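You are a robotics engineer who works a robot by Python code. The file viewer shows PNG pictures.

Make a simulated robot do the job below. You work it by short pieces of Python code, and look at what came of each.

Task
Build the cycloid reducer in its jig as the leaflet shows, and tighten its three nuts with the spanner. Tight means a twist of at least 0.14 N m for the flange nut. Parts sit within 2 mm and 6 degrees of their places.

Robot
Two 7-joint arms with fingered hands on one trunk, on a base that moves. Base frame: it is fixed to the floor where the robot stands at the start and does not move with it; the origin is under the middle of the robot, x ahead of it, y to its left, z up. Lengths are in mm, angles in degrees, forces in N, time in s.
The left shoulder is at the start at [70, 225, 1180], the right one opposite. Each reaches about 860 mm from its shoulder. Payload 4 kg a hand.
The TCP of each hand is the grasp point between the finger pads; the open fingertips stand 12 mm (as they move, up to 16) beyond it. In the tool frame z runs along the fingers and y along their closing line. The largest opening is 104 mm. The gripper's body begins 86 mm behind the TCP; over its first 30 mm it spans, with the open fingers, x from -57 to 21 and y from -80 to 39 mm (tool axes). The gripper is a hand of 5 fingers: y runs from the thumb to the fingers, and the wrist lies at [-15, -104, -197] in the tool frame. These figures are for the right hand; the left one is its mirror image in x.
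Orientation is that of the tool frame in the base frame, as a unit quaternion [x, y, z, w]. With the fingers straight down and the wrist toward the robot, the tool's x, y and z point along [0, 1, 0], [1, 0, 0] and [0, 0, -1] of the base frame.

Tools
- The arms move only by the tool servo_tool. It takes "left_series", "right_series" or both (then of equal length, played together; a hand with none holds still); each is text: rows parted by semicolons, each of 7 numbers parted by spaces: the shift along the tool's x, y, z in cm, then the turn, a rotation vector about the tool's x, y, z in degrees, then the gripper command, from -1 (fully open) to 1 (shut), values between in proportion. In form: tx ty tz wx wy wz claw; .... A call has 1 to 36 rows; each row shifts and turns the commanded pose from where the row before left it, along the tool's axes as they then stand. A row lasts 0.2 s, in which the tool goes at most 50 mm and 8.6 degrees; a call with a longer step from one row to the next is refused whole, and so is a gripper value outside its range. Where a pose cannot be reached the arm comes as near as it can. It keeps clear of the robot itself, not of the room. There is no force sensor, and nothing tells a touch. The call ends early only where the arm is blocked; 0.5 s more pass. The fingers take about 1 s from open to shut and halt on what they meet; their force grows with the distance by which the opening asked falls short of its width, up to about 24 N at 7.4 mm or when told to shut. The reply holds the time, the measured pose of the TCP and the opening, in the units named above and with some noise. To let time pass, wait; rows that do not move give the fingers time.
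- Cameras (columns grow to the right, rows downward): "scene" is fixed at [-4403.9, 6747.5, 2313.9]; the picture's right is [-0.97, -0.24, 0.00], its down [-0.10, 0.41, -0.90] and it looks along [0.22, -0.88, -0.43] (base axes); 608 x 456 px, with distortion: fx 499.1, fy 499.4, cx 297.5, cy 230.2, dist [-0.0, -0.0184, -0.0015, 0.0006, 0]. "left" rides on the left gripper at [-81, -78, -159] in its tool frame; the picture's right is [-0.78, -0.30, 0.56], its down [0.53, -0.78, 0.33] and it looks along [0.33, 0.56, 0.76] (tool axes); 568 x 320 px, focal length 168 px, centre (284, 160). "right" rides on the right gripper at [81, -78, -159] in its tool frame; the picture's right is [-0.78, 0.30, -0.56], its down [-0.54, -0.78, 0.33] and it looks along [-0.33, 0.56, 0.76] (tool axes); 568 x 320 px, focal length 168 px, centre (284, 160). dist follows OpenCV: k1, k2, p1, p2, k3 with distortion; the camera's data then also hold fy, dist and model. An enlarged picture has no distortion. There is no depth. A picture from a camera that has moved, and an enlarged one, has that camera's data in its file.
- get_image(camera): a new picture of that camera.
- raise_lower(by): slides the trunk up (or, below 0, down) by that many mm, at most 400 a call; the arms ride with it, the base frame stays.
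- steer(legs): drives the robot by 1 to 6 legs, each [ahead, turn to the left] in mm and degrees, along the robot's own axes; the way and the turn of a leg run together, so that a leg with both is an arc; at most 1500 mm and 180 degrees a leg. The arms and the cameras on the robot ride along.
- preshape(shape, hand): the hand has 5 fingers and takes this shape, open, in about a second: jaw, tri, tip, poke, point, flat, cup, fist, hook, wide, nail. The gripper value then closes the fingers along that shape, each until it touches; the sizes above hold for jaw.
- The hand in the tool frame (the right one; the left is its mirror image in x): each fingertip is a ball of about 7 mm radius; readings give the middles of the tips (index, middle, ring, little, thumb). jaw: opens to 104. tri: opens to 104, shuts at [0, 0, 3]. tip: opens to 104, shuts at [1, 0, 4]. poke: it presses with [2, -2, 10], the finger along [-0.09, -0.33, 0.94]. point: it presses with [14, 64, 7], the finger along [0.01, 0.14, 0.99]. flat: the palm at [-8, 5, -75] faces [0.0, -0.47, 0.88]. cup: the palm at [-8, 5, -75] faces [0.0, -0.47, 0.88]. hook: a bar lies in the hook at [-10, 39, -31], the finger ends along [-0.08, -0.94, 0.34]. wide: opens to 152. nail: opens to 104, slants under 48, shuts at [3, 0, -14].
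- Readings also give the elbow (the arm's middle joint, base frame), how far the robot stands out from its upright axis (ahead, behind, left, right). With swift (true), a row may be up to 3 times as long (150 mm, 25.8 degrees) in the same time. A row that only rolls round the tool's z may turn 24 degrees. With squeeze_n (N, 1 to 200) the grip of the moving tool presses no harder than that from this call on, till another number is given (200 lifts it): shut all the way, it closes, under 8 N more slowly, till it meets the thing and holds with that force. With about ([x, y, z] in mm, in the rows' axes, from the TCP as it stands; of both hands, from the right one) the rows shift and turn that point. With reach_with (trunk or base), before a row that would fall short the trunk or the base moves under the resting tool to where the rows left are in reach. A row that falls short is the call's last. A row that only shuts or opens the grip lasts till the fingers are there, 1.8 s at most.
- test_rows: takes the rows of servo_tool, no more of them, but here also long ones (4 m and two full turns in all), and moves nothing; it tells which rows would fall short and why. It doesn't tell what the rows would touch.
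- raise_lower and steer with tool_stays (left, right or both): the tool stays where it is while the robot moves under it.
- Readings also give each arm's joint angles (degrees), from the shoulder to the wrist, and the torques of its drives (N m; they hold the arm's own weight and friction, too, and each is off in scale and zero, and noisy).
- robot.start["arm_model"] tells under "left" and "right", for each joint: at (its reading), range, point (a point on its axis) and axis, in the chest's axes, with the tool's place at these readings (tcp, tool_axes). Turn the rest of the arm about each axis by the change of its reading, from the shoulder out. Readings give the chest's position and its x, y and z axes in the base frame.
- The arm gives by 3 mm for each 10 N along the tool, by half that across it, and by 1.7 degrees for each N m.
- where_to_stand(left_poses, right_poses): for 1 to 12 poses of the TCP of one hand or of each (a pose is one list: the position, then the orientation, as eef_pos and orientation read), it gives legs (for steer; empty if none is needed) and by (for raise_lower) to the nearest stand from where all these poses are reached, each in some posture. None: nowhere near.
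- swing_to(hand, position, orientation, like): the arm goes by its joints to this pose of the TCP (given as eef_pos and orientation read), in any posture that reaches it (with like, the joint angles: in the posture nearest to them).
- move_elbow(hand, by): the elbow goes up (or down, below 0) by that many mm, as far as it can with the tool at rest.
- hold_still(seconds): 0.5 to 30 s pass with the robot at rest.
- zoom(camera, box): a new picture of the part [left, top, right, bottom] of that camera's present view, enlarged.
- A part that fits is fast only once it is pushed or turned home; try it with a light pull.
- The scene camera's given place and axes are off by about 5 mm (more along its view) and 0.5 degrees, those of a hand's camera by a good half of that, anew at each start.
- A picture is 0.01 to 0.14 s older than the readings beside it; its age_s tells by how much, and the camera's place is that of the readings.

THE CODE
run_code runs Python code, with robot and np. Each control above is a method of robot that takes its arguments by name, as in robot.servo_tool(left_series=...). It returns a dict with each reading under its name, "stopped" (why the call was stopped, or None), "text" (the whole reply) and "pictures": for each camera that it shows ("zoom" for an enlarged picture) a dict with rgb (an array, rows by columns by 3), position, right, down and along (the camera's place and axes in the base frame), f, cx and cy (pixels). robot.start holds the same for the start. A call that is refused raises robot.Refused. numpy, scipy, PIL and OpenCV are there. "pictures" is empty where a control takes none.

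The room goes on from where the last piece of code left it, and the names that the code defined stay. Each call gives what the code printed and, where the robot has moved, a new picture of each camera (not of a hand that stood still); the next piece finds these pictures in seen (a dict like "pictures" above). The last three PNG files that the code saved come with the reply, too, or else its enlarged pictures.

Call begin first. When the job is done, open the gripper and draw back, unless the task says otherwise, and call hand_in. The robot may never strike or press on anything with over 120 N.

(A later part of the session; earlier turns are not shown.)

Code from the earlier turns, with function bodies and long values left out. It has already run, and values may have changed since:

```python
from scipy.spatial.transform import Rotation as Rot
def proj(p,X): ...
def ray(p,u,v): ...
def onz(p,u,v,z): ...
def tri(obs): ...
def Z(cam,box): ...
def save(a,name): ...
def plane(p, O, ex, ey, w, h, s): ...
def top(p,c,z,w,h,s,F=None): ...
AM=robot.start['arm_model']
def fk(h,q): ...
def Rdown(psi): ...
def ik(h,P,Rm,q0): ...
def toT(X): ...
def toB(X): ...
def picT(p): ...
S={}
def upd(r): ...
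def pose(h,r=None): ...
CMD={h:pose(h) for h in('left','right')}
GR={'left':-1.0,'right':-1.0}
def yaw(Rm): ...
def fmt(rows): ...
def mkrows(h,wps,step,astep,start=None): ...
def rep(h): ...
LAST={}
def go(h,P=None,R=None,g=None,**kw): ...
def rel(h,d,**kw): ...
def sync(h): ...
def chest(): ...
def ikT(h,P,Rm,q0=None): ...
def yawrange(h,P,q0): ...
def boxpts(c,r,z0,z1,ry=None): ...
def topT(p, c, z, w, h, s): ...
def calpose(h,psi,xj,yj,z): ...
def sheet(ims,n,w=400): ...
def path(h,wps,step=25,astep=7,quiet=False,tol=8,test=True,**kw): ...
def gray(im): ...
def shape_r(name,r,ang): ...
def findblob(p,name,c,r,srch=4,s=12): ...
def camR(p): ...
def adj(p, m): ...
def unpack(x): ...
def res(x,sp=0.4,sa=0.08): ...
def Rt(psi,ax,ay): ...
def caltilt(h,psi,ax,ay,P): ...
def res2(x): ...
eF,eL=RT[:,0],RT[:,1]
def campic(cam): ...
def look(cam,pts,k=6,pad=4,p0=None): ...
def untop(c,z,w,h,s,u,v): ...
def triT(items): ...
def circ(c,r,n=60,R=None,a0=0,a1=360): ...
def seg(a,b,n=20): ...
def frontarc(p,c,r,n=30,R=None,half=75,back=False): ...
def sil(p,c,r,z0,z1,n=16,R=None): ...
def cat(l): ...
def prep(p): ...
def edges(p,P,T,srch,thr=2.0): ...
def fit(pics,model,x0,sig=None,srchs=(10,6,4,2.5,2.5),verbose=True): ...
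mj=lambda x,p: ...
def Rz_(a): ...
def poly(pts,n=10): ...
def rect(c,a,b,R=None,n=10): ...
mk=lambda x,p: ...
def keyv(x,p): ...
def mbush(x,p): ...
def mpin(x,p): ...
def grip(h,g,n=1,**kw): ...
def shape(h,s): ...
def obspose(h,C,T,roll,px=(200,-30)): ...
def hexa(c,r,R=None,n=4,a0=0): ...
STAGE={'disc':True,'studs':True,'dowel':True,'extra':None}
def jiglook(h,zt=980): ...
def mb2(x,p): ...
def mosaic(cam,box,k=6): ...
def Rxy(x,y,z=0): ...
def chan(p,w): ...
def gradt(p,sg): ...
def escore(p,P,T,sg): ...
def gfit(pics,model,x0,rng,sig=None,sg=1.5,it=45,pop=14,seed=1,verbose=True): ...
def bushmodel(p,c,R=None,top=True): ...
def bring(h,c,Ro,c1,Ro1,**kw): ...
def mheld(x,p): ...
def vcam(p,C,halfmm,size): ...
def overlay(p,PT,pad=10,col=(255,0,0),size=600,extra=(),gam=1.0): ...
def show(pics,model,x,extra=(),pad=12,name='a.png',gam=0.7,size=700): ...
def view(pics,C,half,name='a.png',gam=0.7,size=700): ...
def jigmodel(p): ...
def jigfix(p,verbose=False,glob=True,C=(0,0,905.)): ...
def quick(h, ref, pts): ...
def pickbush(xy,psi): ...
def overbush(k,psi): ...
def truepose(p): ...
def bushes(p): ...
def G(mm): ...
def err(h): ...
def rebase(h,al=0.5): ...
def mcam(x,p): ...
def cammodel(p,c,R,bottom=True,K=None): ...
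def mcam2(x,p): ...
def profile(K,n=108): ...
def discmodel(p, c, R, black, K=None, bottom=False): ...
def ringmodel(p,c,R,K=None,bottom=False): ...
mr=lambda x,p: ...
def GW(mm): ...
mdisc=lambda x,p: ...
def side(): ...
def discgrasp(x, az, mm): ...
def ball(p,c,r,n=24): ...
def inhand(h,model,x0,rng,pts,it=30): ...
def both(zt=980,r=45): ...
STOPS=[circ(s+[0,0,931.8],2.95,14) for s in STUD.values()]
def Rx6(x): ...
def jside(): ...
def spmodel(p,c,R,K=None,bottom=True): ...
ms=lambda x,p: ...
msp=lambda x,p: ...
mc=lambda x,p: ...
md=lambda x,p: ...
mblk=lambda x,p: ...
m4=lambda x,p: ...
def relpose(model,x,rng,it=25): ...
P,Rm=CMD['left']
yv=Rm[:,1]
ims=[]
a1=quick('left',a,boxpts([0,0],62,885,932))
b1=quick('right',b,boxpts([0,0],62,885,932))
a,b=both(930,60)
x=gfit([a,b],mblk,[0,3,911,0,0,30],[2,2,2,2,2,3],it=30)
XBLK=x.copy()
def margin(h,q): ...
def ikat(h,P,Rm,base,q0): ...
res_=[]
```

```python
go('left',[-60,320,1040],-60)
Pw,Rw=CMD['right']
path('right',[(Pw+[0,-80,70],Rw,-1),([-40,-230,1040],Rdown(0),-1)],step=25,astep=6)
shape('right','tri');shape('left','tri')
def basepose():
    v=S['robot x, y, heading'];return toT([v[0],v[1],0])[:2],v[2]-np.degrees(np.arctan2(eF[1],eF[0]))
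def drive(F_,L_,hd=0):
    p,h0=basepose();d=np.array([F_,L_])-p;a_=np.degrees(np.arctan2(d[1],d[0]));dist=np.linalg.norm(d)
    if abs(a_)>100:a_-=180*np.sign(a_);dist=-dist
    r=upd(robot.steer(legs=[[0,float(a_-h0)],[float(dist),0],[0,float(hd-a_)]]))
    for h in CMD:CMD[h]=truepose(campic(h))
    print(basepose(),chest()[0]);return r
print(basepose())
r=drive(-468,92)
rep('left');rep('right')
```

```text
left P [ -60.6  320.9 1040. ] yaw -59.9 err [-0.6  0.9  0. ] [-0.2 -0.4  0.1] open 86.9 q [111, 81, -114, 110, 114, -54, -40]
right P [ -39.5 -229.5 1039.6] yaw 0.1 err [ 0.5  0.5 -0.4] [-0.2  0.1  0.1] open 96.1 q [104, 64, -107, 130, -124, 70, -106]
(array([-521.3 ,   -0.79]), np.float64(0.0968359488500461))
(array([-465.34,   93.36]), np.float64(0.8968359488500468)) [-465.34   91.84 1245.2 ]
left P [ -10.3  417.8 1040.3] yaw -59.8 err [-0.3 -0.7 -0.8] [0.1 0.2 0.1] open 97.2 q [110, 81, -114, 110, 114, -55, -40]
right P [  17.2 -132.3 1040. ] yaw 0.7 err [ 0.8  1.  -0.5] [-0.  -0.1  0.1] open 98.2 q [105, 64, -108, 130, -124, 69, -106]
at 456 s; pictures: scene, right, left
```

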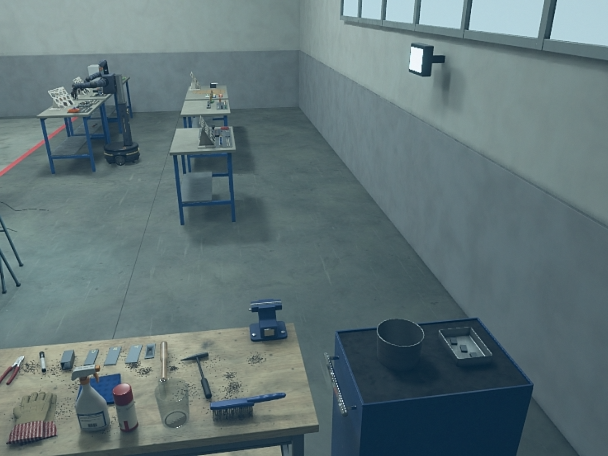

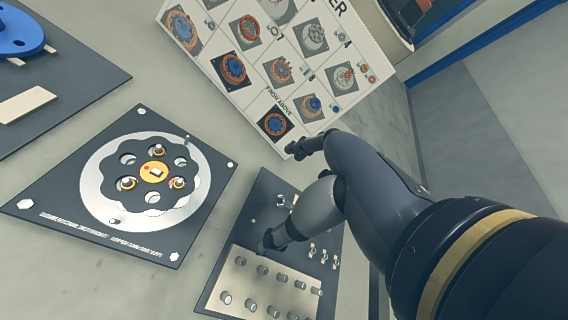

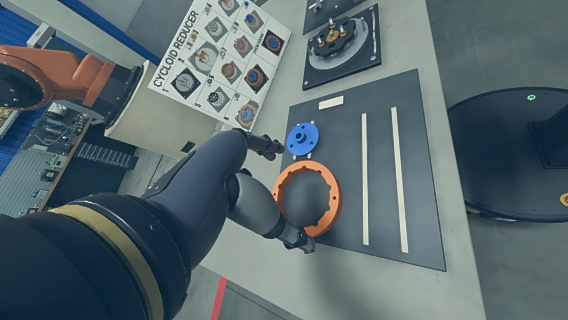

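```python
b=jiglook('right',935);print(b['shift'],b['inl'])
def path2(wps,step=15,astep=5,tol=8,**kw):
    # wps: list of {hand:(P,R,g)}
    rows={h:[] for h in CMD};cur=dict(CMD);poses=[]
    for w in wps:
        n=1
        for h in CMD:
            P1,R1,g=w[h];n=max(n,int(np.ceil(max(np.linalg.norm(P1-cur[h][0])/step,np.degrees(Rot.from_matrix(cur[h][1].T@R1).magnitude())/astep)-1e-6)))
        st=dict(cur)
        for i in range(1,n+1):
            for h in CMD:
                P1,R1,g=w[h];wv=Rot.from_matrix(st[h][1].T@R1).as_rotvec()
                Pn=st[h][0]+(P1-st[h][0])*i/n;Rn=st[h][1]@Rot.from_rotvec(wv*i/n).as_matrix()
                rows[h].append(np.r_[cur[h][1].T@(Pn-cur[h][0])/10,np.degrees(wv/n),g]);cur[h]=(Pn,Rn)
            poses.append(dict(cur))
    for i in range(0,len(poses),36):
        ser={h+'_series':fmt(rows[h][i:i+36]) for h in CMD}
        t=robot.test_rows(**ser)
        if 'every row is in reach' not in t['text']:raise RuntimeError('reach: '+t['text'][:500])
        r=upd(robot.servo_tool(**ser,**kw));LAST['r']=r;j=min(len(poses),i+36)-1
        bad=bool(r['stopped']) or 'short' in r['text']
        for h in CMD:
            CMD[h]=poses[j][h];GR[h]=rows[h][j][6];e,a_=err(h);bad|=np.linalg.norm(e)>tol or np.linalg.norm(a_)>4
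        if bad:
            print(r['text'][:300])
            for h in CMD:rep(h);CMD[h]=pose(h)
            raise RuntimeError('off')
    for h in CMD:rep(h)
AZ={'left':54,'right':234}
def ringhand(h,c,yawr=0):
    aa=AZ[h]+yawr;u=np.array([np.cos(np.radians(aa)),np.sin(np.radians(aa)),0])
    return np.asarray(c,float)+70.0*u,Rdown(aa+180)
RC=np.array([55.5,404.2,0])
P,Rm=ringhand('left',RC);path('left',[(P+[0,0,990],Rm,G(34)),(P+[0,0,925],Rm,G(34))])
P,Rm=ringhand('right',RC);path('right',[([0,100,1010],Rdown(40),G(34)),(P+[0,0,990],Rm,G(34)),(P+[0,0,925],Rm,G(34))],step=30)
for h in CMD:print(rebase(h),S[h+'_fingertips'])
RING=dict(Ro=77.75,Ri=61.0,Rp=59.85,rp=6.45,rh=3.27,h=27.5)
mring=lambda x,p:ringmodel(p,x[:3],Rx6(x),bottom=True)
m4=lambda x,p:mring([*x[:3],0,0,x[3]],p)
PR={};XR={}
for h in CMD:
    PR[h]=look(h,boxpts(RC,82,864,892));XR[h]=gfit([PR[h]],m4,[55.5,404.2,891.7,0],[5,5,3,2],it=25);print(truepose(PR[h])[0])
save(sheet([overlay(PR[h],m4(XR[h],PR[h]),size=780) for h in CMD],2,780),'a.png')
```

```text
[-0.01  1.02 -0.28  0.02 -0.04  0.09] 0.94
left P [ 97.2 458.5 924.2] yaw -125.9 err [ 0.6 -2.3 -0.8] [ 0.1 -0.1  0.1] open 33.3 q [83, 36, -109, 36, 134, -97, -132]
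right P [ 15.1 347.9 925.2] yaw 54.0 err [0.7 0.3 0.2] [ 0.1 -0.1  0. ] open 32.9 q [75, -10, -95, 72, -126, 52, -141]
[ 0.   -0.74 -0.14] [[-8.1, 24.7, 4.2], [9.2, 23.8, 4.5], [25.2, -6.3, -55.7], [35.3, -8.3, -61.9], [-0.3, -24.8, 3.3]]
[0.64 0.55 0.5 ] [[9.1, 24.5, 4.2], [-9.0, 24.7, 3.5], [-25.2, -5.9, -54.5], [-36.9, -7.8, -61.1], [-0.2, -25.3, 3.3]]
global [ 55.08 404.76 890.5   -0.06] score 0.65
fit [ 55.15 405.04 890.75  -0.07] inl 151/244 med 0.17
[ 96.65 460.09 924.86]
global [ 55.02 404.65 890.5    0.06] score 0.64
fit [ 54.64 404.43 890.81   0.01] inl 157/244 med 0.18
[ 14.99 348.12 925.5 ]
at 472 s; pictures: scene, right, left, a.png
```

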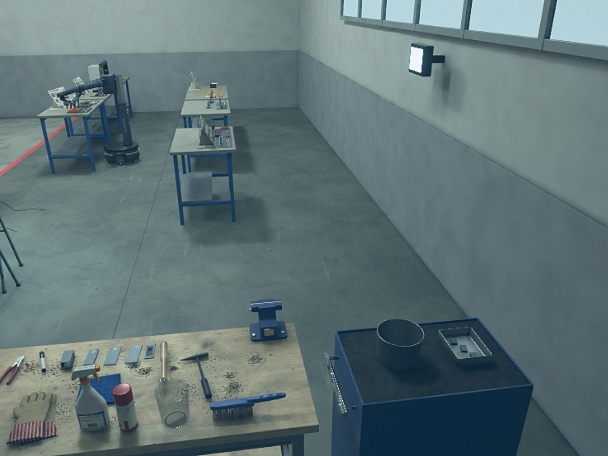

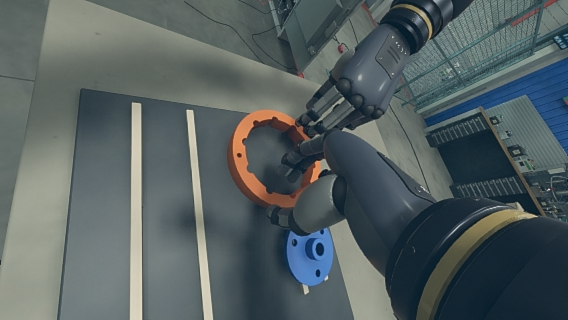

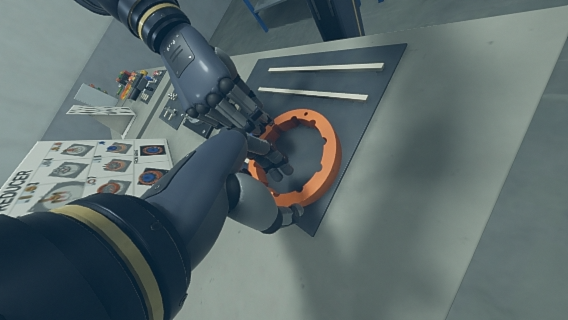

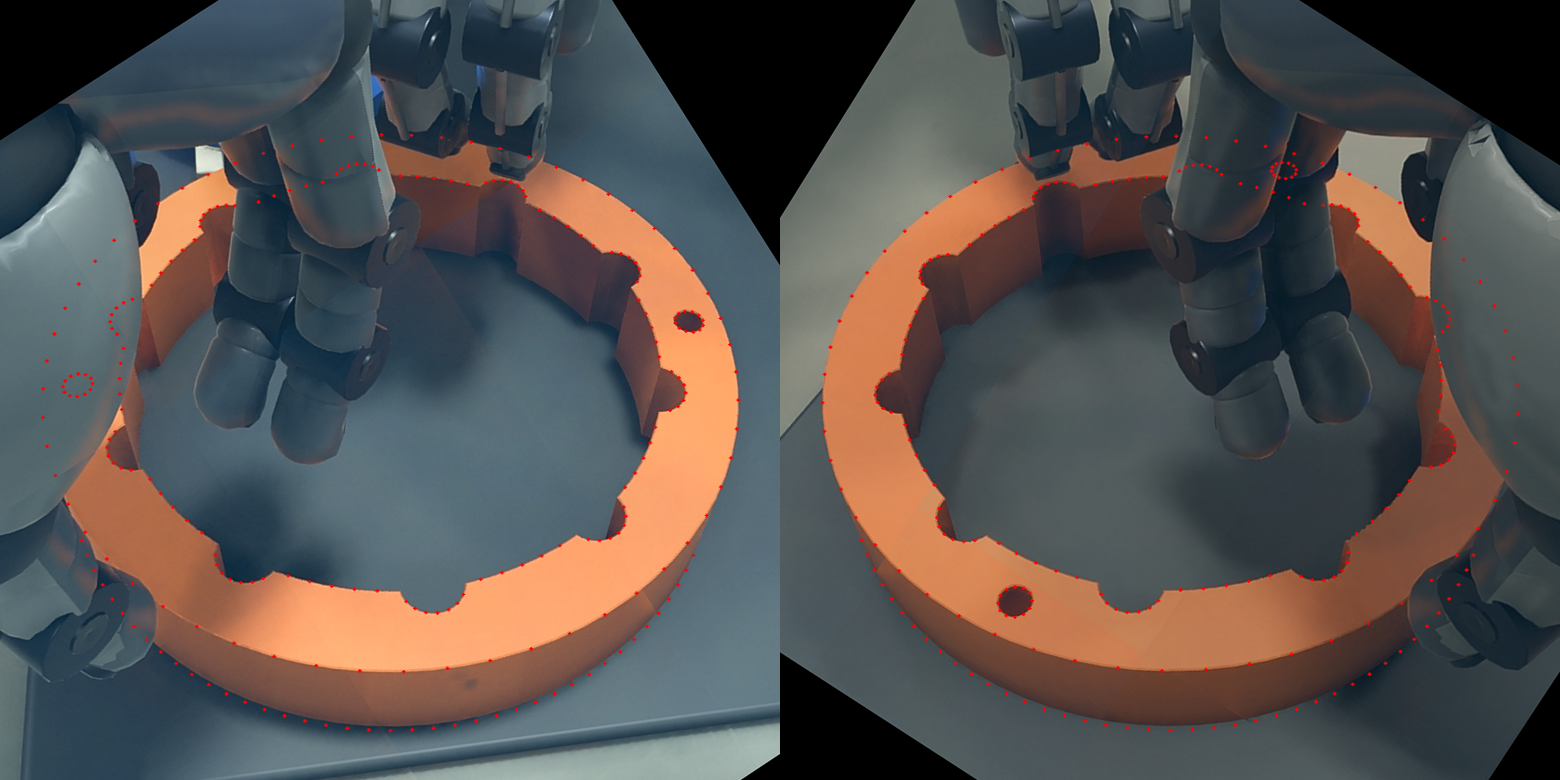

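```python
def mh(x,p): return ringmodel(p,x[:3],Rz_(x[3]),dict(RING,h=x[4]),bottom=True)
y=fit([PR['left']],mh,[*XR['left'],25.5],srchs=(5,3,2));RING['h']=y[4]
def ringhand(h,c,yawr=0):
    aa=AZ[h]+yawr;u=np.array([np.cos(np.radians(aa)),np.sin(np.radians(aa)),0])
    return np.asarray(c,float)+69.3*u,Rdown(aa+180)
tg={}
for h in CMD:
    P,Rm=ringhand(h,XR[h][:3]-[0,0,2.0],XR[h][3]);tg[h]=CMD[h][0]+P-truepose(PR[h])[0]
def W(d=(0,0,0),g=None): return {h:(CMD[h][0]+np.asarray(d,float),CMD[h][1],GR[h] if g is None else g) for h in CMD}
path2([{h:(tg[h]+[0,0,14],CMD[h][1],G(34)) for h in CMD},{h:(tg[h],CMD[h][1],G(34)) for h in CMD}],step=5)
path2([W(g=G(26)),W(g=G(21))]);path2([W(g=1)]*3,squeeze_n=15)
for h in CMD:print(S[h+'_fingertips'])
path2([W([0,0,12])],step=2.5)
for h in CMD:
    PR[h]=look(h,boxpts(RC,82,874,905));XR[h]=gfit([PR[h]],mring,[55,404.5,903,0,0,0],[4,4,4,3,3,2],it=30);Pt,Rt_=truepose(PR[h]);print(Rt_.T@(XR[h][:3]-Pt))
save(sheet([overlay(PR[h],mring(XR[h],PR[h]),size=780) for h in CMD],2,780),'a.png')
```

```text
fit [ 55.16 405.05 890.76  -0.07  25.34] inl 183/244 med 0.14
left P [ 96.5 461.2 888. ] yaw -125.9 err [ 0.5 -0.2 -0.8] [ 0.  -0.   0.1] open 33.3 q [79, 33, -108, 28, 133, -96, -136]
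right P [ 13.5 347.4 887.3] yaw 54.0 err [-0.1 -0.6 -1.3] [ 0.  0. -0.] open 32.9 q [69, -11, -94, 69, -131, 51, -143]
left P [ 96.4 460.9 890.4] yaw -125.9 err [ 0.4 -0.5  1.6] [-0.  -0.1  0.1] open 19.2 q [79, 33, -108, 29, 133, -96, -136]
right P [ 13.3 348.1 890.2] yaw 54.0 err [-0.3 -0.   1.6] [ 0.1 -0.  -0. ] open 20.9 q [69, -11, -94, 69, -131, 51, -143]
left P [ 96.5 461.1 890. ] yaw -126.0 err [ 0.5 -0.3  1.2] [ 0. -0.  0.] open 17.6 q [79, 33, -108, 29, 133, -96, -136]
right P [ 13.7 348.8 888.1] yaw 54.0 err [ 0.1  0.7 -0.5] [ 0.2 -0.1 -0. ] open 12.8 q [69, -11, -94, 69, -131, 51, -143]
[[-8.4, 15.3, 3.7], [8.5, 15.5, 2.6], [24.9, -5.5, -65.2], [37.0, -4.8, -70.3], [-0.7, -11.3, 0.5]]
[[7.6, 13.6, 3.7], [-8.6, 14.0, 4.1], [-25.5, -7.8, -63.6], [-35.9, -7.0, -67.6], [0.2, -13.1, 2.0]]
left P [ 96.7 461.9 899. ] yaw -126.0 err [ 0.7  0.5 -1.8] [ 0. -0.  0.] open 17.1 q [80, 35, -107, 32, 133, -97, -134]
right P [ 13.4 349.3 898.6] yaw 54.0 err [-0.2  1.2 -2. ] [ 0.1 -0.  -0. ] open 12.6 q [70, -11, -93, 70, -131, 53, -143]
global [ 53.65 403.27 900.82  -0.22   0.42  -0.03] score 0.52
fit [ 53.71 403.35 900.99  -0.31   0.14   0.16] inl 141/244 med 0.15
[ 0.   70.35 -1.31]
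global [ 54.59 403.83 899.29  -0.05   0.54   0.08] score 0.52
fit [ 54.37 403.57 899.89  -0.36   0.22   0.08] inl 141/244 med 0.14
[-0.36 69.13 -1.58]
at 479 s; pictures: scene, right, left, a.png
```

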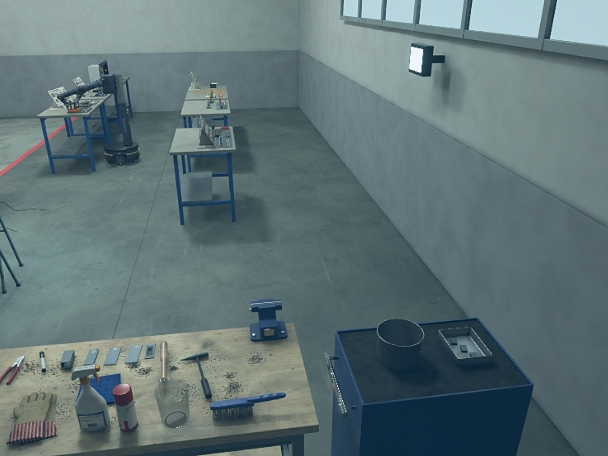

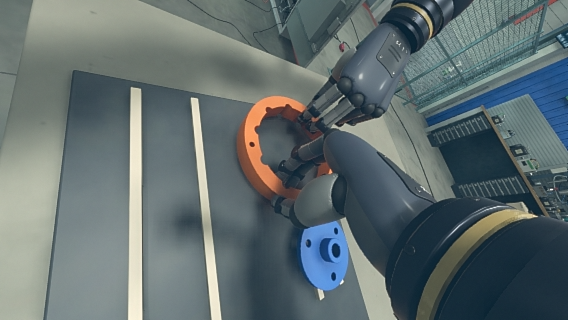

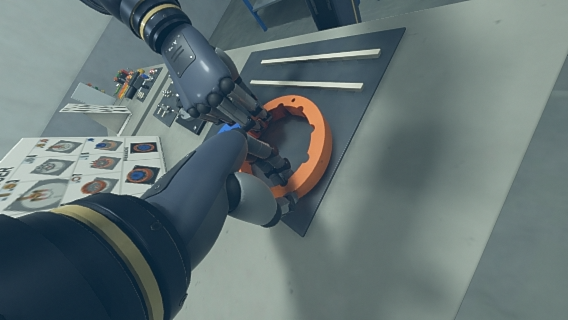

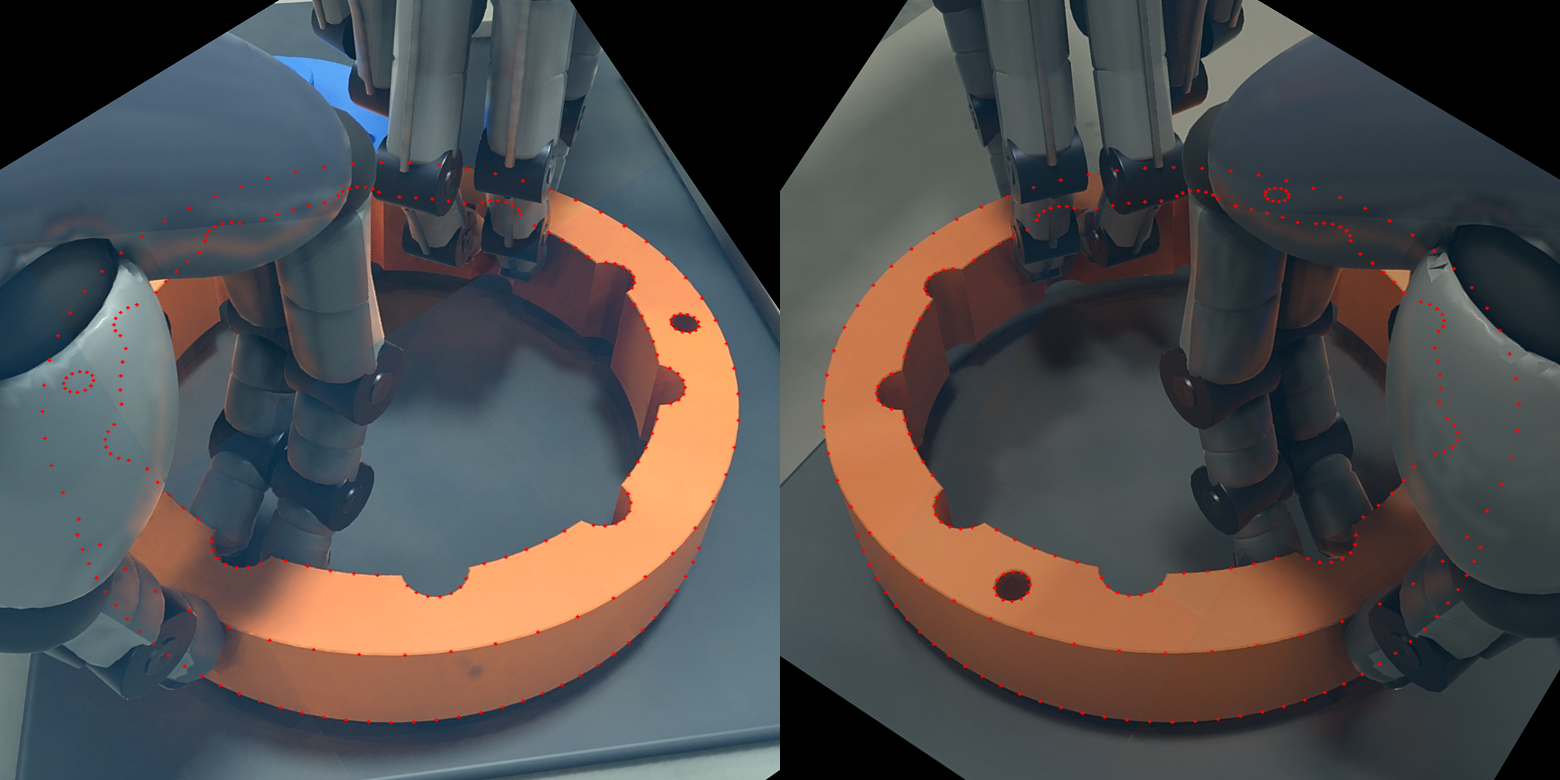

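```python
path2([W([0,0,72])],step=7)
d=np.array([-54,-403.5,0])
path2([W(d*0.5)],step=12)
for h in CMD:print(S[h+'_fingertips'])
path2([W(d*0.5)],step=12)
path2([W([0,0,-20])],step=5)
STAGE['extra']=lambda p:discmodel(p,XBLK[:3],Rx6(XBLK),True)
def both(zt=980,r=45):
    o=[jigfix(look(h,boxpts([0,0],93,874,876)+boxpts([0,0],r,900,zt))) for h in('left','right')]
    print('fix',o[0]['shift'],'%.2f'%o[0]['inl'],o[1]['shift'],'%.2f'%o[1]['inl']);return o
a,b=both(955,75)
x=gfit([a,b],mring,[0,0,952,0,0,0],[5,5,4,3,3,2],it=40)
DOW=[circ([s*70.2,0,917.35],1.8,10) for s in(-1,1)]
show([a,b],mring,x,[jigmodel(a)],size=780,pad=3)
```

```text
left P [ 96.6 461.  973.4] yaw -125.9 err [ 0.7 -0.4  0.6] [ 0.  -0.   0.1] open 16.0 q [89, 39, -108, 41, 133, -100, -127]
right P [ 14.  348.2 971.2] yaw 54.0 err [ 0.4  0.1 -1.4] [ 0.1 -0.  -0. ] open 12.1 q [77, -10, -89, 75, -125, 59, -143]
left P [ 70.2 259.1 970.8] yaw -126.0 err [ 1.2 -0.6 -2. ] [ 0.2 -0.   0. ] open 15.9 q [90, 34, -106, 70, 133, -79, -100]
right P [-12.4 144.8 972.3] yaw 54.0 err [ 1.  -1.5 -0.3] [ 0.2 -0.1 -0. ] open 13.4 q [74, 26, -89, 113, -128, 60, -141]
[[-9.5, 15.4, 3.1], [7.5, 14.8, 3.6], [24.7, -3.6, -65.6], [37.0, -4.8, -70.4], [0.1, -11.7, 2.1]]
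[[9.4, 13.9, 4.1], [-8.5, 13.3, 3.8], [-24.3, -4.3, -65.0], [-37.1, -5.1, -69.8], [0.2, -13.1, 2.0]]
left P [ 43.7  57.9 970.8] yaw -125.9 err [ 1.7 -0.1 -2. ] [ 0.  -0.   0.1] open 15.9 q [88, 12, -104, 67, 132, -68, -83]
right P [-37.1 -55.5 970.7] yaw 54.0 err [ 3.3 -0.1 -1.9] [ 0.1 -0.  -0. ] open 11.7 q [73, 64, -89, 128, -114, 47, -165]
left P [ 44.1  59.  950.2] yaw -126.0 err [ 2.2  1.  -2.6] [0.1 0.1 0. ] open 15.9 q [86, 11, -104, 66, 131, -67, -85]
right P [-38.8 -54.8 951.7] yaw 54.1 err [ 1.6  0.6 -0.9] [ 0.1 -0.1  0.1] open 11.8 q [71, 64, -90, 127, -117, 45, -164]
fix [-0.44 -0.44 -0.55  0.15 -0.04 -0.03] 0.44 [ 0.34  0.34  0.08  0.05 -0.04  0.06] 0.49
global [  3.21   1.49 951.27  -0.5    1.16   0.34] score 0.50
fit [  3.19   1.53 951.32  -0.55   1.02   0.36] inl 269/488 med 0.30
at 490 s; pictures: scene, right, left, a.png
```

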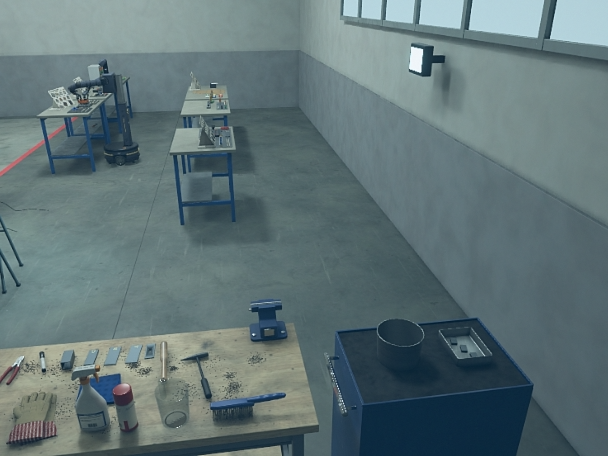

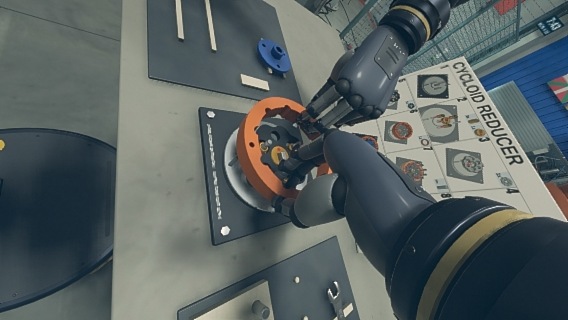

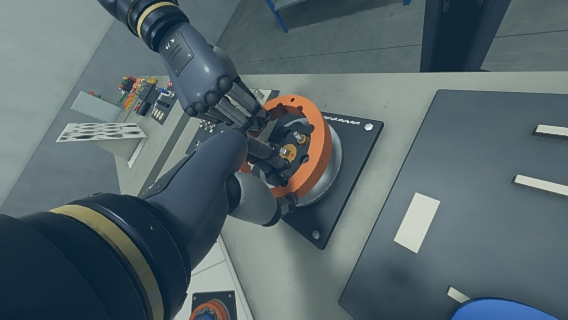

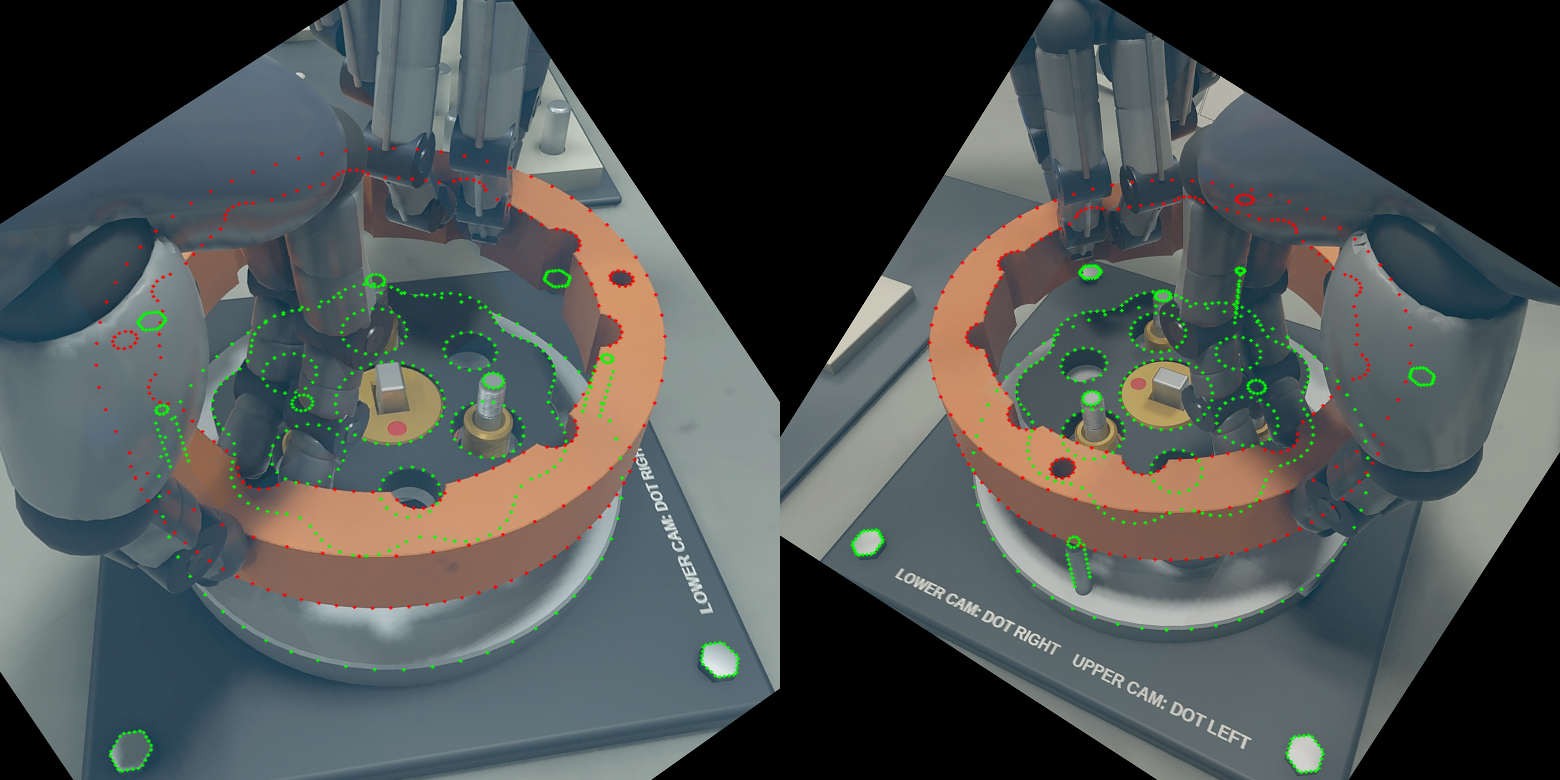

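```python
def bring2(c,Ro,c1,Ro1,**kw):
    D=Ro1@Ro.T
    path2([{h:(np.asarray(c1,float)+D@(CMD[h][0]-np.asarray(c,float)),D@CMD[h][1],GR[h]) for h in CMD}],**kw)
bring2(x[:3],Rx6(x),[0,0,946],np.eye(3),step=2,astep=1)
a,b=both(950,75)
x=gfit([a,b],mring,[0,0,946,0,0,0],[3,3,3,2,2,1.5],it=35)
show([a,b],mring,x,DOW,size=780,pad=3)
```

```text
left P [ 40.6  56.1 945.4] yaw -126.0 err [ 1.6 -0.  -3.3] [-0.1  0.2  0.4] open 15.9 q [86, 11, -105, 68, 130, -65, -84]
right P [-42.6 -56.2 945.4] yaw 54.1 err [ 1.3  0.4 -0.5] [-0.  -0.2  0.5] open 11.8 q [69, 64, -90, 128, -120, 43, -164]
fix [-0.09  1.14 -1.47  0.37 -0.09  0.03] 0.42 [-0.69 -0.69 -1.07  0.2   0.36  0.05] 0.48
global [ -0.16  -0.45 945.93  -0.25  -0.5   -0.16] score 0.51
fit [ -0.2   -0.43 945.94  -0.3   -0.6   -0.14] inl 263/488 med 0.30
at 491 s; pictures: scene, right, left, a.png
```

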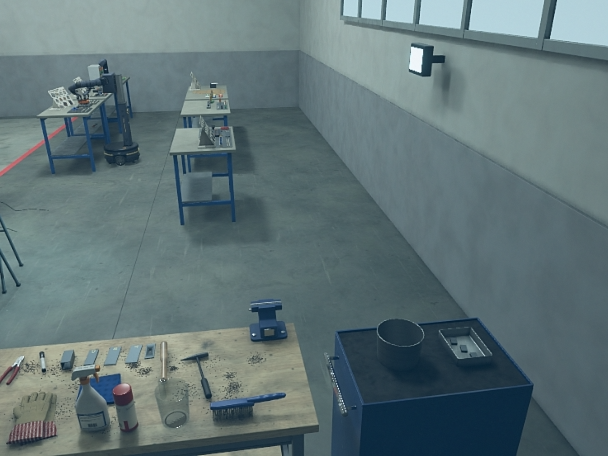

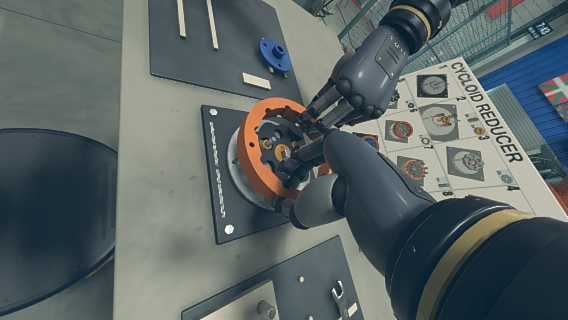

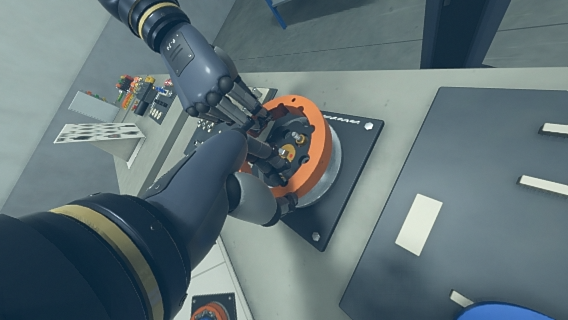

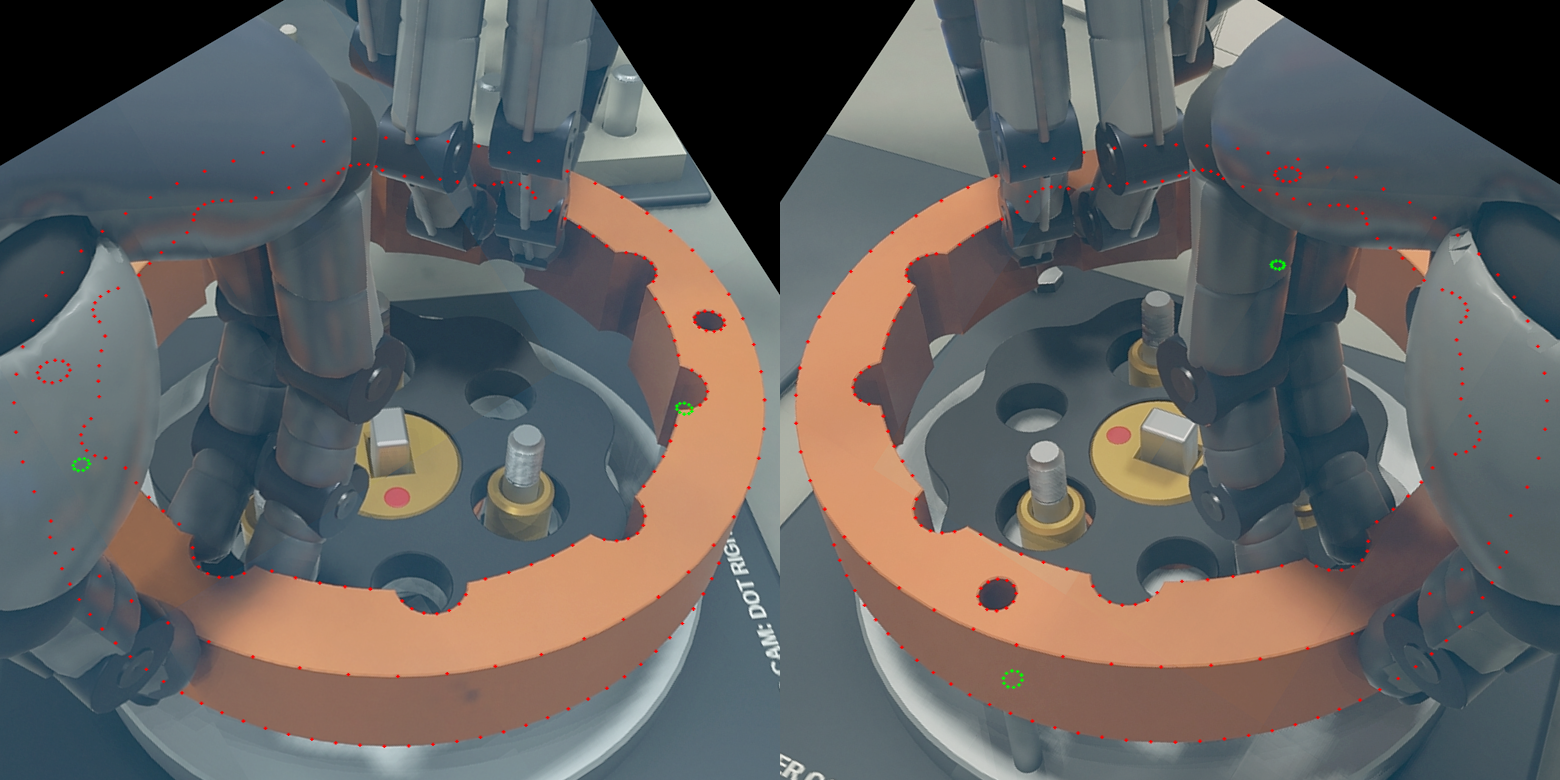

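```python
bring2(x[:3],Rxy(x[3]*.6,x[4]*.6)@Rz_(x[5]),[0,0.1,944.8],np.eye(3),step=2,astep=1)
path2([W([0,0,-9])],step=1.5)
a,b=both(945,75)
x=gfit([a,b],mring,[0,0,936,0,0,0],[3,3,5,4,4,1.5],it=35)
for h in CMD:print(S[h+'_fingertips'])
show([a,b],mring,x,DOW,size=780,pad=3)
```

```text
left P [ 41.4  56.2 945. ] yaw -126.1 err [ 2.3 -0.6 -2.5] [0.1 0.2 0.1] open 15.9 q [86, 11, -105, 67, 130, -66, -84]
right P [-40.9 -56.8 944.8] yaw 53.9 err [ 2.7 -0.6 -0.1] [ 0.  -0.1  0.1] open 11.8 q [69, 64, -90, 127, -119, 43, -164]
left P [ 42.2  56.3 936.3] yaw -126.1 err [ 3.1 -0.5 -2.2] [-0.1  0.1  0.1] open 16.3 q [86, 10, -106, 66, 131, -65, -85]
right P [-42.  -56.1 934.2] yaw 53.9 err [ 1.6  0.2 -1.7] [ 0.  -0.1  0.1] open 11.9 q [68, 64, -91, 126, -121, 42, -164]
fix [ 0.5   1.38  0.08  0.17 -0.21  0.17] 0.42 [ 0.45  0.02  0.19  0.05 -0.01  0.02] 0.48
global [ -0.11   0.2  935.36   0.32  -0.27  -0.09] score 0.52
fit [ -0.13   0.21 935.47   0.16  -0.45  -0.01] inl 266/488 med 0.28
[[-9.2, 14.5, 3.4], [7.9, 15.0, 3.2], [24.7, -3.6, -65.6], [37.0, -4.8, -70.4], [0.1, -11.7, 2.1]]
[[9.6, 13.0, 4.5], [-8.9, 13.4, 3.9], [-24.3, -4.3, -65.0], [-37.1, -5.1, -69.8], [-0.5, -12.9, 1.8]]
at 494 s; pictures: scene, right, left, a.png
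```

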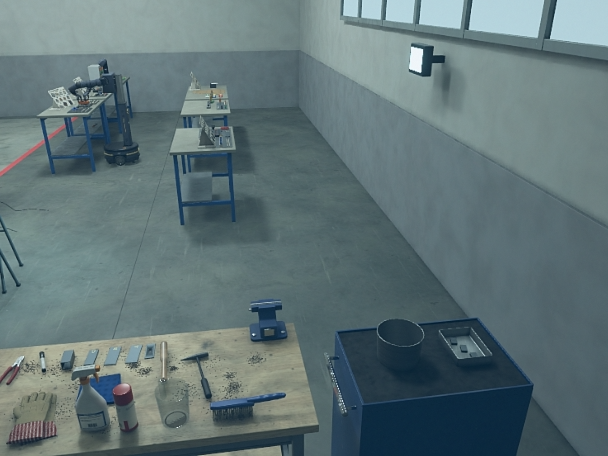

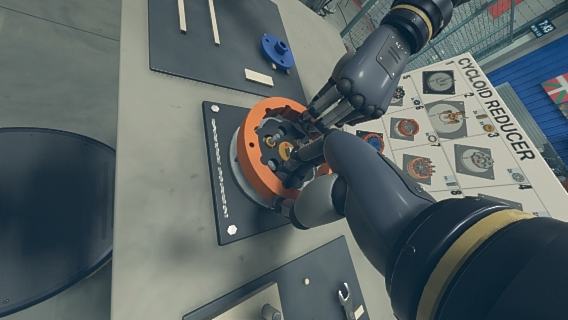

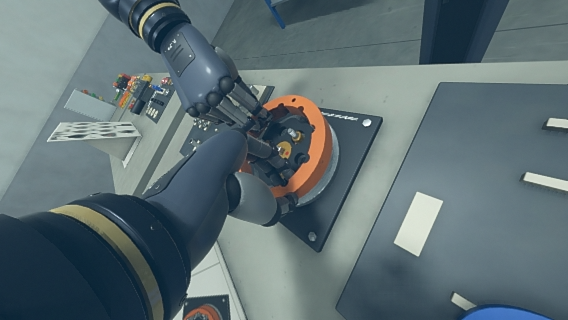

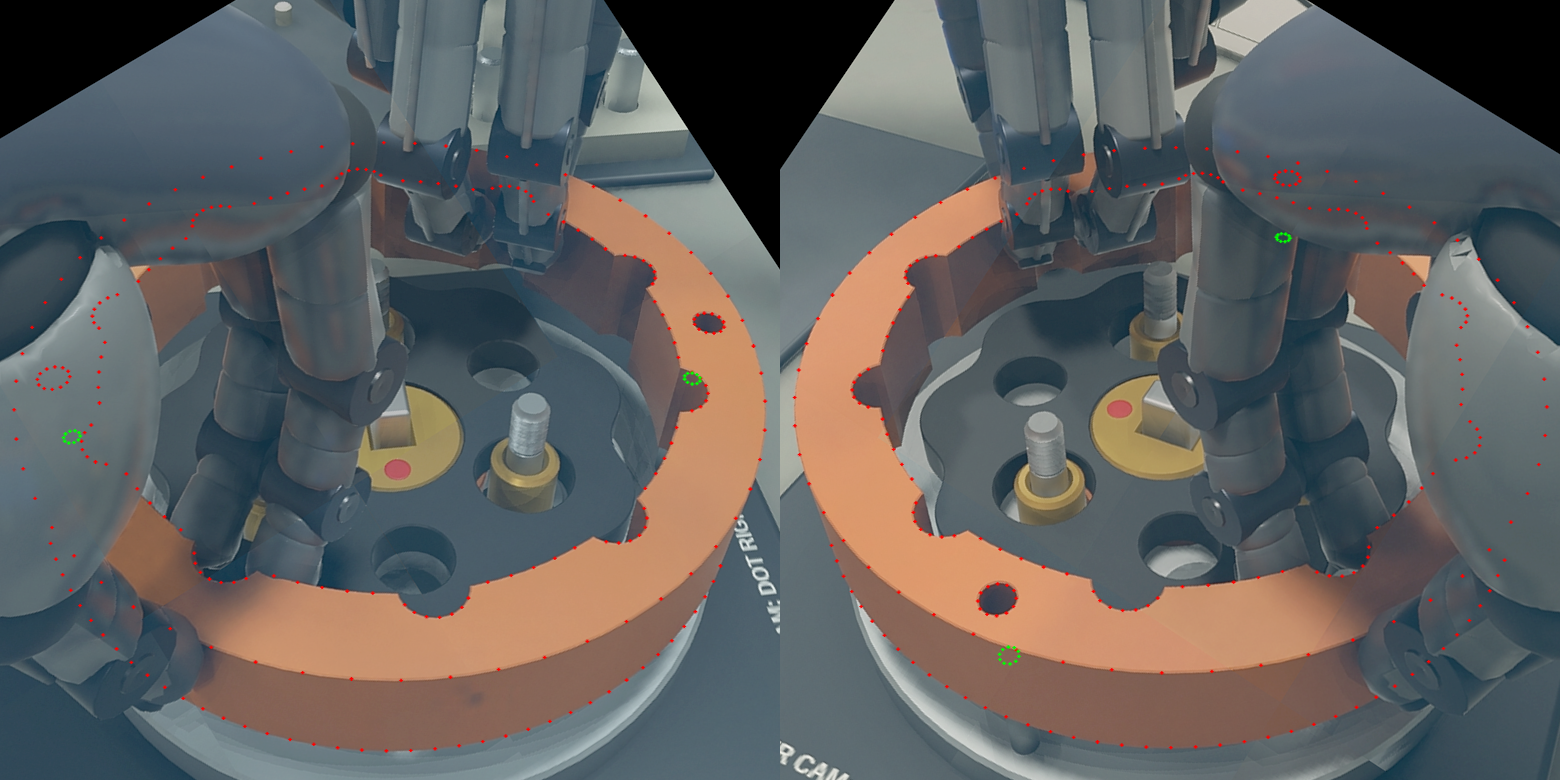

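```python
path2([W([0,0,-9.5])],step=1.5)
for f_ in(6,3,1.5):path2([W(g=1)]*3,squeeze_n=f_)
for h in CMD:print(S[h+'_fingertips'])
path2([W(g=G(19)),W(g=G(23)),W(g=G(23))])
path2([W([0,0,40],G(23))],step=6)
a,b=both(945,75)
x=gfit([a,b],mring,[0,0,915,0,0,0],[2,2,8,4,4,1.5],it=45)
show([a,b],mring,x,DOW,size=780,pad=3)
```

```text
left P [ 41.1  57.4 927.8] yaw -126.1 err [ 1.9  0.7 -1.2] [-0.1  0.   0.1] open 16.7 q [85, 10, -106, 66, 130, -64, -85]
right P [-41.4 -55.6 924.5] yaw 53.9 err [ 2.2  0.7 -1.9] [ 0.  -0.1  0.1] open 12.5 q [66, 63, -91, 126, -122, 42, -163]
left P [ 40.8  57.5 928. ] yaw -126.1 err [ 1.7  0.8 -1. ] [-0.1  0.1  0.1] open 17.7 q [85, 10, -106, 66, 130, -64, -85]
right P [-41.6 -55.5 924.5] yaw 53.9 err [ 2.1  0.8 -1.9] [ 0.  -0.1  0.1] open 12.4 q [66, 63, -91, 126, -122, 42, -163]
left P [ 41.6  57.3 928.5] yaw -126.0 err [ 2.4  0.6 -0.5] [-0.  -0.   0.2] open 16.3 q [85, 10, -106, 66, 130, -64, -85]
right P [-41.6 -55.1 924.3] yaw 53.9 err [ 2.   1.1 -2.1] [ 0.  -0.1  0.1] open 11.7 q [66, 63, -91, 126, -122, 42, -163]
left P [ 41.9  57.  928.4] yaw -126.1 err [ 2.7  0.2 -0.6] [-0.1  0.   0.1] open 16.9 q [85, 10, -106, 66, 130, -65, -85]
right P [-41.7 -55.1 924.6] yaw 53.9 err [ 1.9  1.1 -1.8] [-0.1 -0.2  0.1] open 12.8 q [66, 63, -91, 126, -122, 42, -163]
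[[-10.3, 15.0, 3.8], [8.4, 13.8, 2.1], [25.8, -6.6, -58.5], [36.9, -7.9, -64.6], [0.4, -13.6, 2.1]]
[[9.3, 15.9, 4.8], [-8.5, 15.2, 5.0], [-26.1, -5.8, -58.9], [-35.8, -8.0, -65.5], [0.5, -14.6, 3.6]]
left P [ 42.   57.5 928.3] yaw -126.1 err [ 2.8  0.7 -0.7] [-0.1  0.   0.1] open 23.6 q [85, 10, -106, 66, 130, -65, -85]
right P [-42.6 -54.8 925. ] yaw 53.9 err [ 1.   1.4 -1.4] [-0.1 -0.2  0.1] open 22.8 q [67, 63, -91, 126, -122, 42, -163]
left P [ 40.6  57.8 967.2] yaw -126.0 err [ 1.4  1.  -1.8] [-0.  -0.   0.2] open 23.4 q [88, 12, -104, 69, 130, -67, -82]
right P [-42.7 -55.9 965.3] yaw 54.0 err [ 0.9  0.4 -1.1] [ 0.1 -0.   0.2] open 22.8 q [71, 65, -88, 129, -116, 46, -164]
fix [-0.02  2.2  -0.69  0.13 -0.02  0.03] 0.57 [0.12 0.28 0.3  0.16 0.01 0.02] 0.57
global [ -0.18  -0.16 910.84   0.    -0.02   0.03] score 0.66
fit [ -0.16  -0.15 911.04   0.    -0.14   0.02] inl 320/488 med 0.38
at 504 s; pictures: scene, right, left, a.png
```

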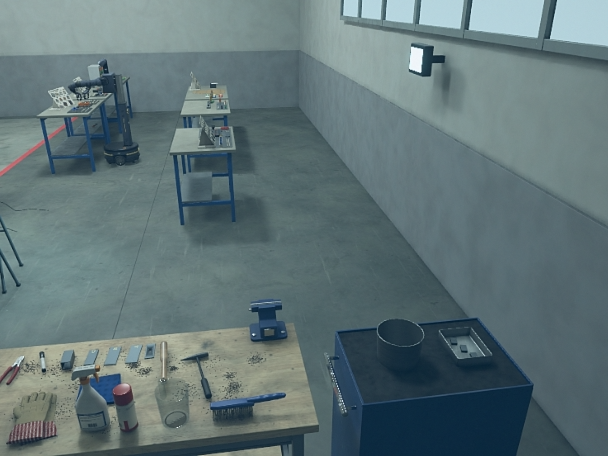

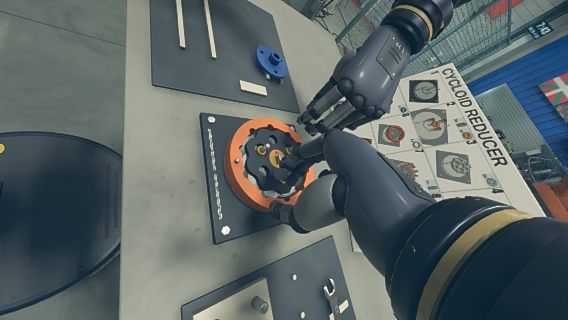

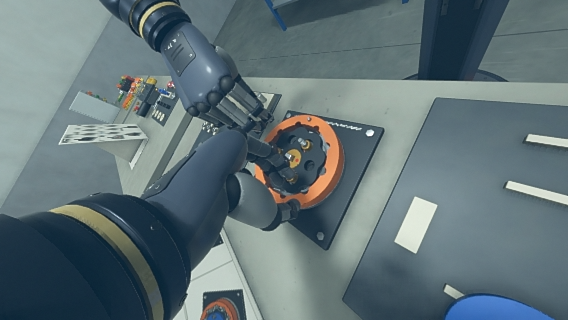

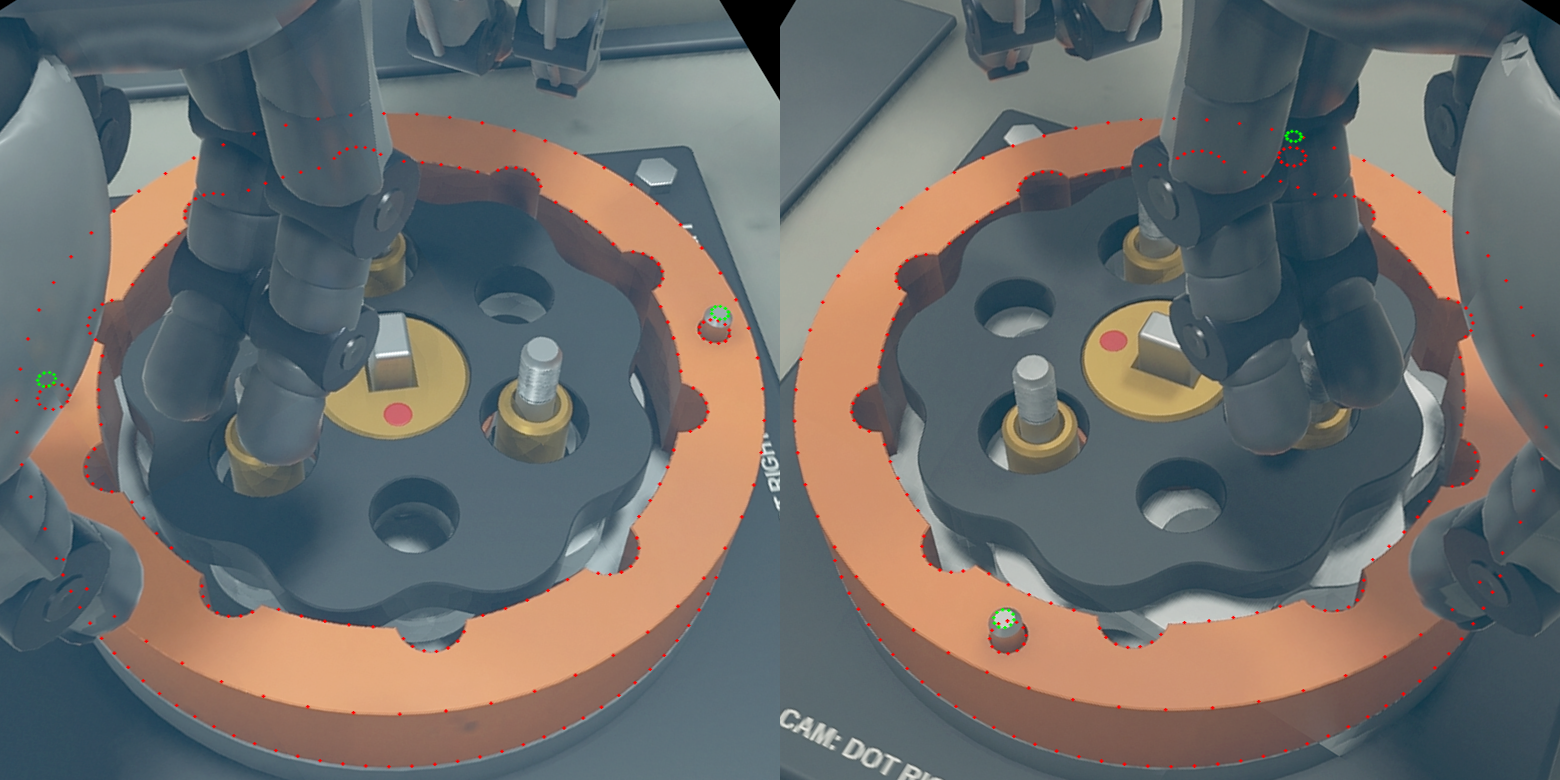

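```python
XRING=np.array([-0.1,-0.1,911.05,0,0,0])
path2([W([0,0,60])],step=15)
go('right',[0,-130,1040],0);go('left',[0,330,1040],-40)
r=drive(-520,0)
STAGE['disc']=False;STAGE['dowel']=True
STAGE['extra']=lambda p:ringmodel(p,XRING[:3],np.eye(3))
go('right',[85,-85,985],0)
b=jiglook('right',935);print(b['shift'],b['inl'],b['position'])
x=gfit([b],lambda x,p:discmodel(p,[x[0],x[1],911.15],Rz_(x[2]),True),[0.4,2,30.9],[2,2,2],it=20);XBLK=np.array([x[0],x[1],911.15,0,0,x[2]])
im=topT(b,[0,0],911.1,170,170,7)
save((255*(im/255.)**0.7).astype(np.uint8),'a.png')
```

```text
left P [  40.9   56.3 1026.6] yaw -126.1 err [ 1.8 -0.4 -2.4] [-0.1 -0.1  0.1] open 23.4 q [93, 13, -100, 71, 131, -71, -78]
right P [ -40.6  -55.9 1026.3] yaw 53.9 err [ 3.1  0.3 -0.1] [-0.1 -0.2  0.1] open 22.8 q [78, 66, -84, 131, -106, 53, -166]
right P [   1.4 -130.6 1039. ] yaw -0.1 err [ 1.4 -0.6 -1. ] [ 0.  -0.3 -0.1] open 22.8 q [76, 66, -79, 133, -130, 79, -110]
left P [   1.1  329.3 1038.6] yaw -39.9 err [ 1.1 -0.7 -1.4] [0.2 0.2 0.1] open 23.4 q [115, 71, -122, 123, 84, -42, 14]
(array([-521.48,   -3.53]), np.float64(-0.9031640511499539)) [-520.74   -1.78 1252.7 ]
right P [ 85.6 -85.2 986.8] yaw 0.1 err [ 0.6 -0.2  1.8] [-0.1 -0.1  0.1] open 22.8 q [76, 29, -83, 96, -137, 77, -110]
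[-0.2   0.33 -0.87  0.04 -0.09  0.02] 0.6933701657458563 [   5.22   -1.93 1143.59]
global [ 0.31  2.16 30.91] score 0.82
fit [ 0.33  2.03 30.87] inl 168/246 med 0.54
at 520 s; pictures: scene, right, left, a.png
```

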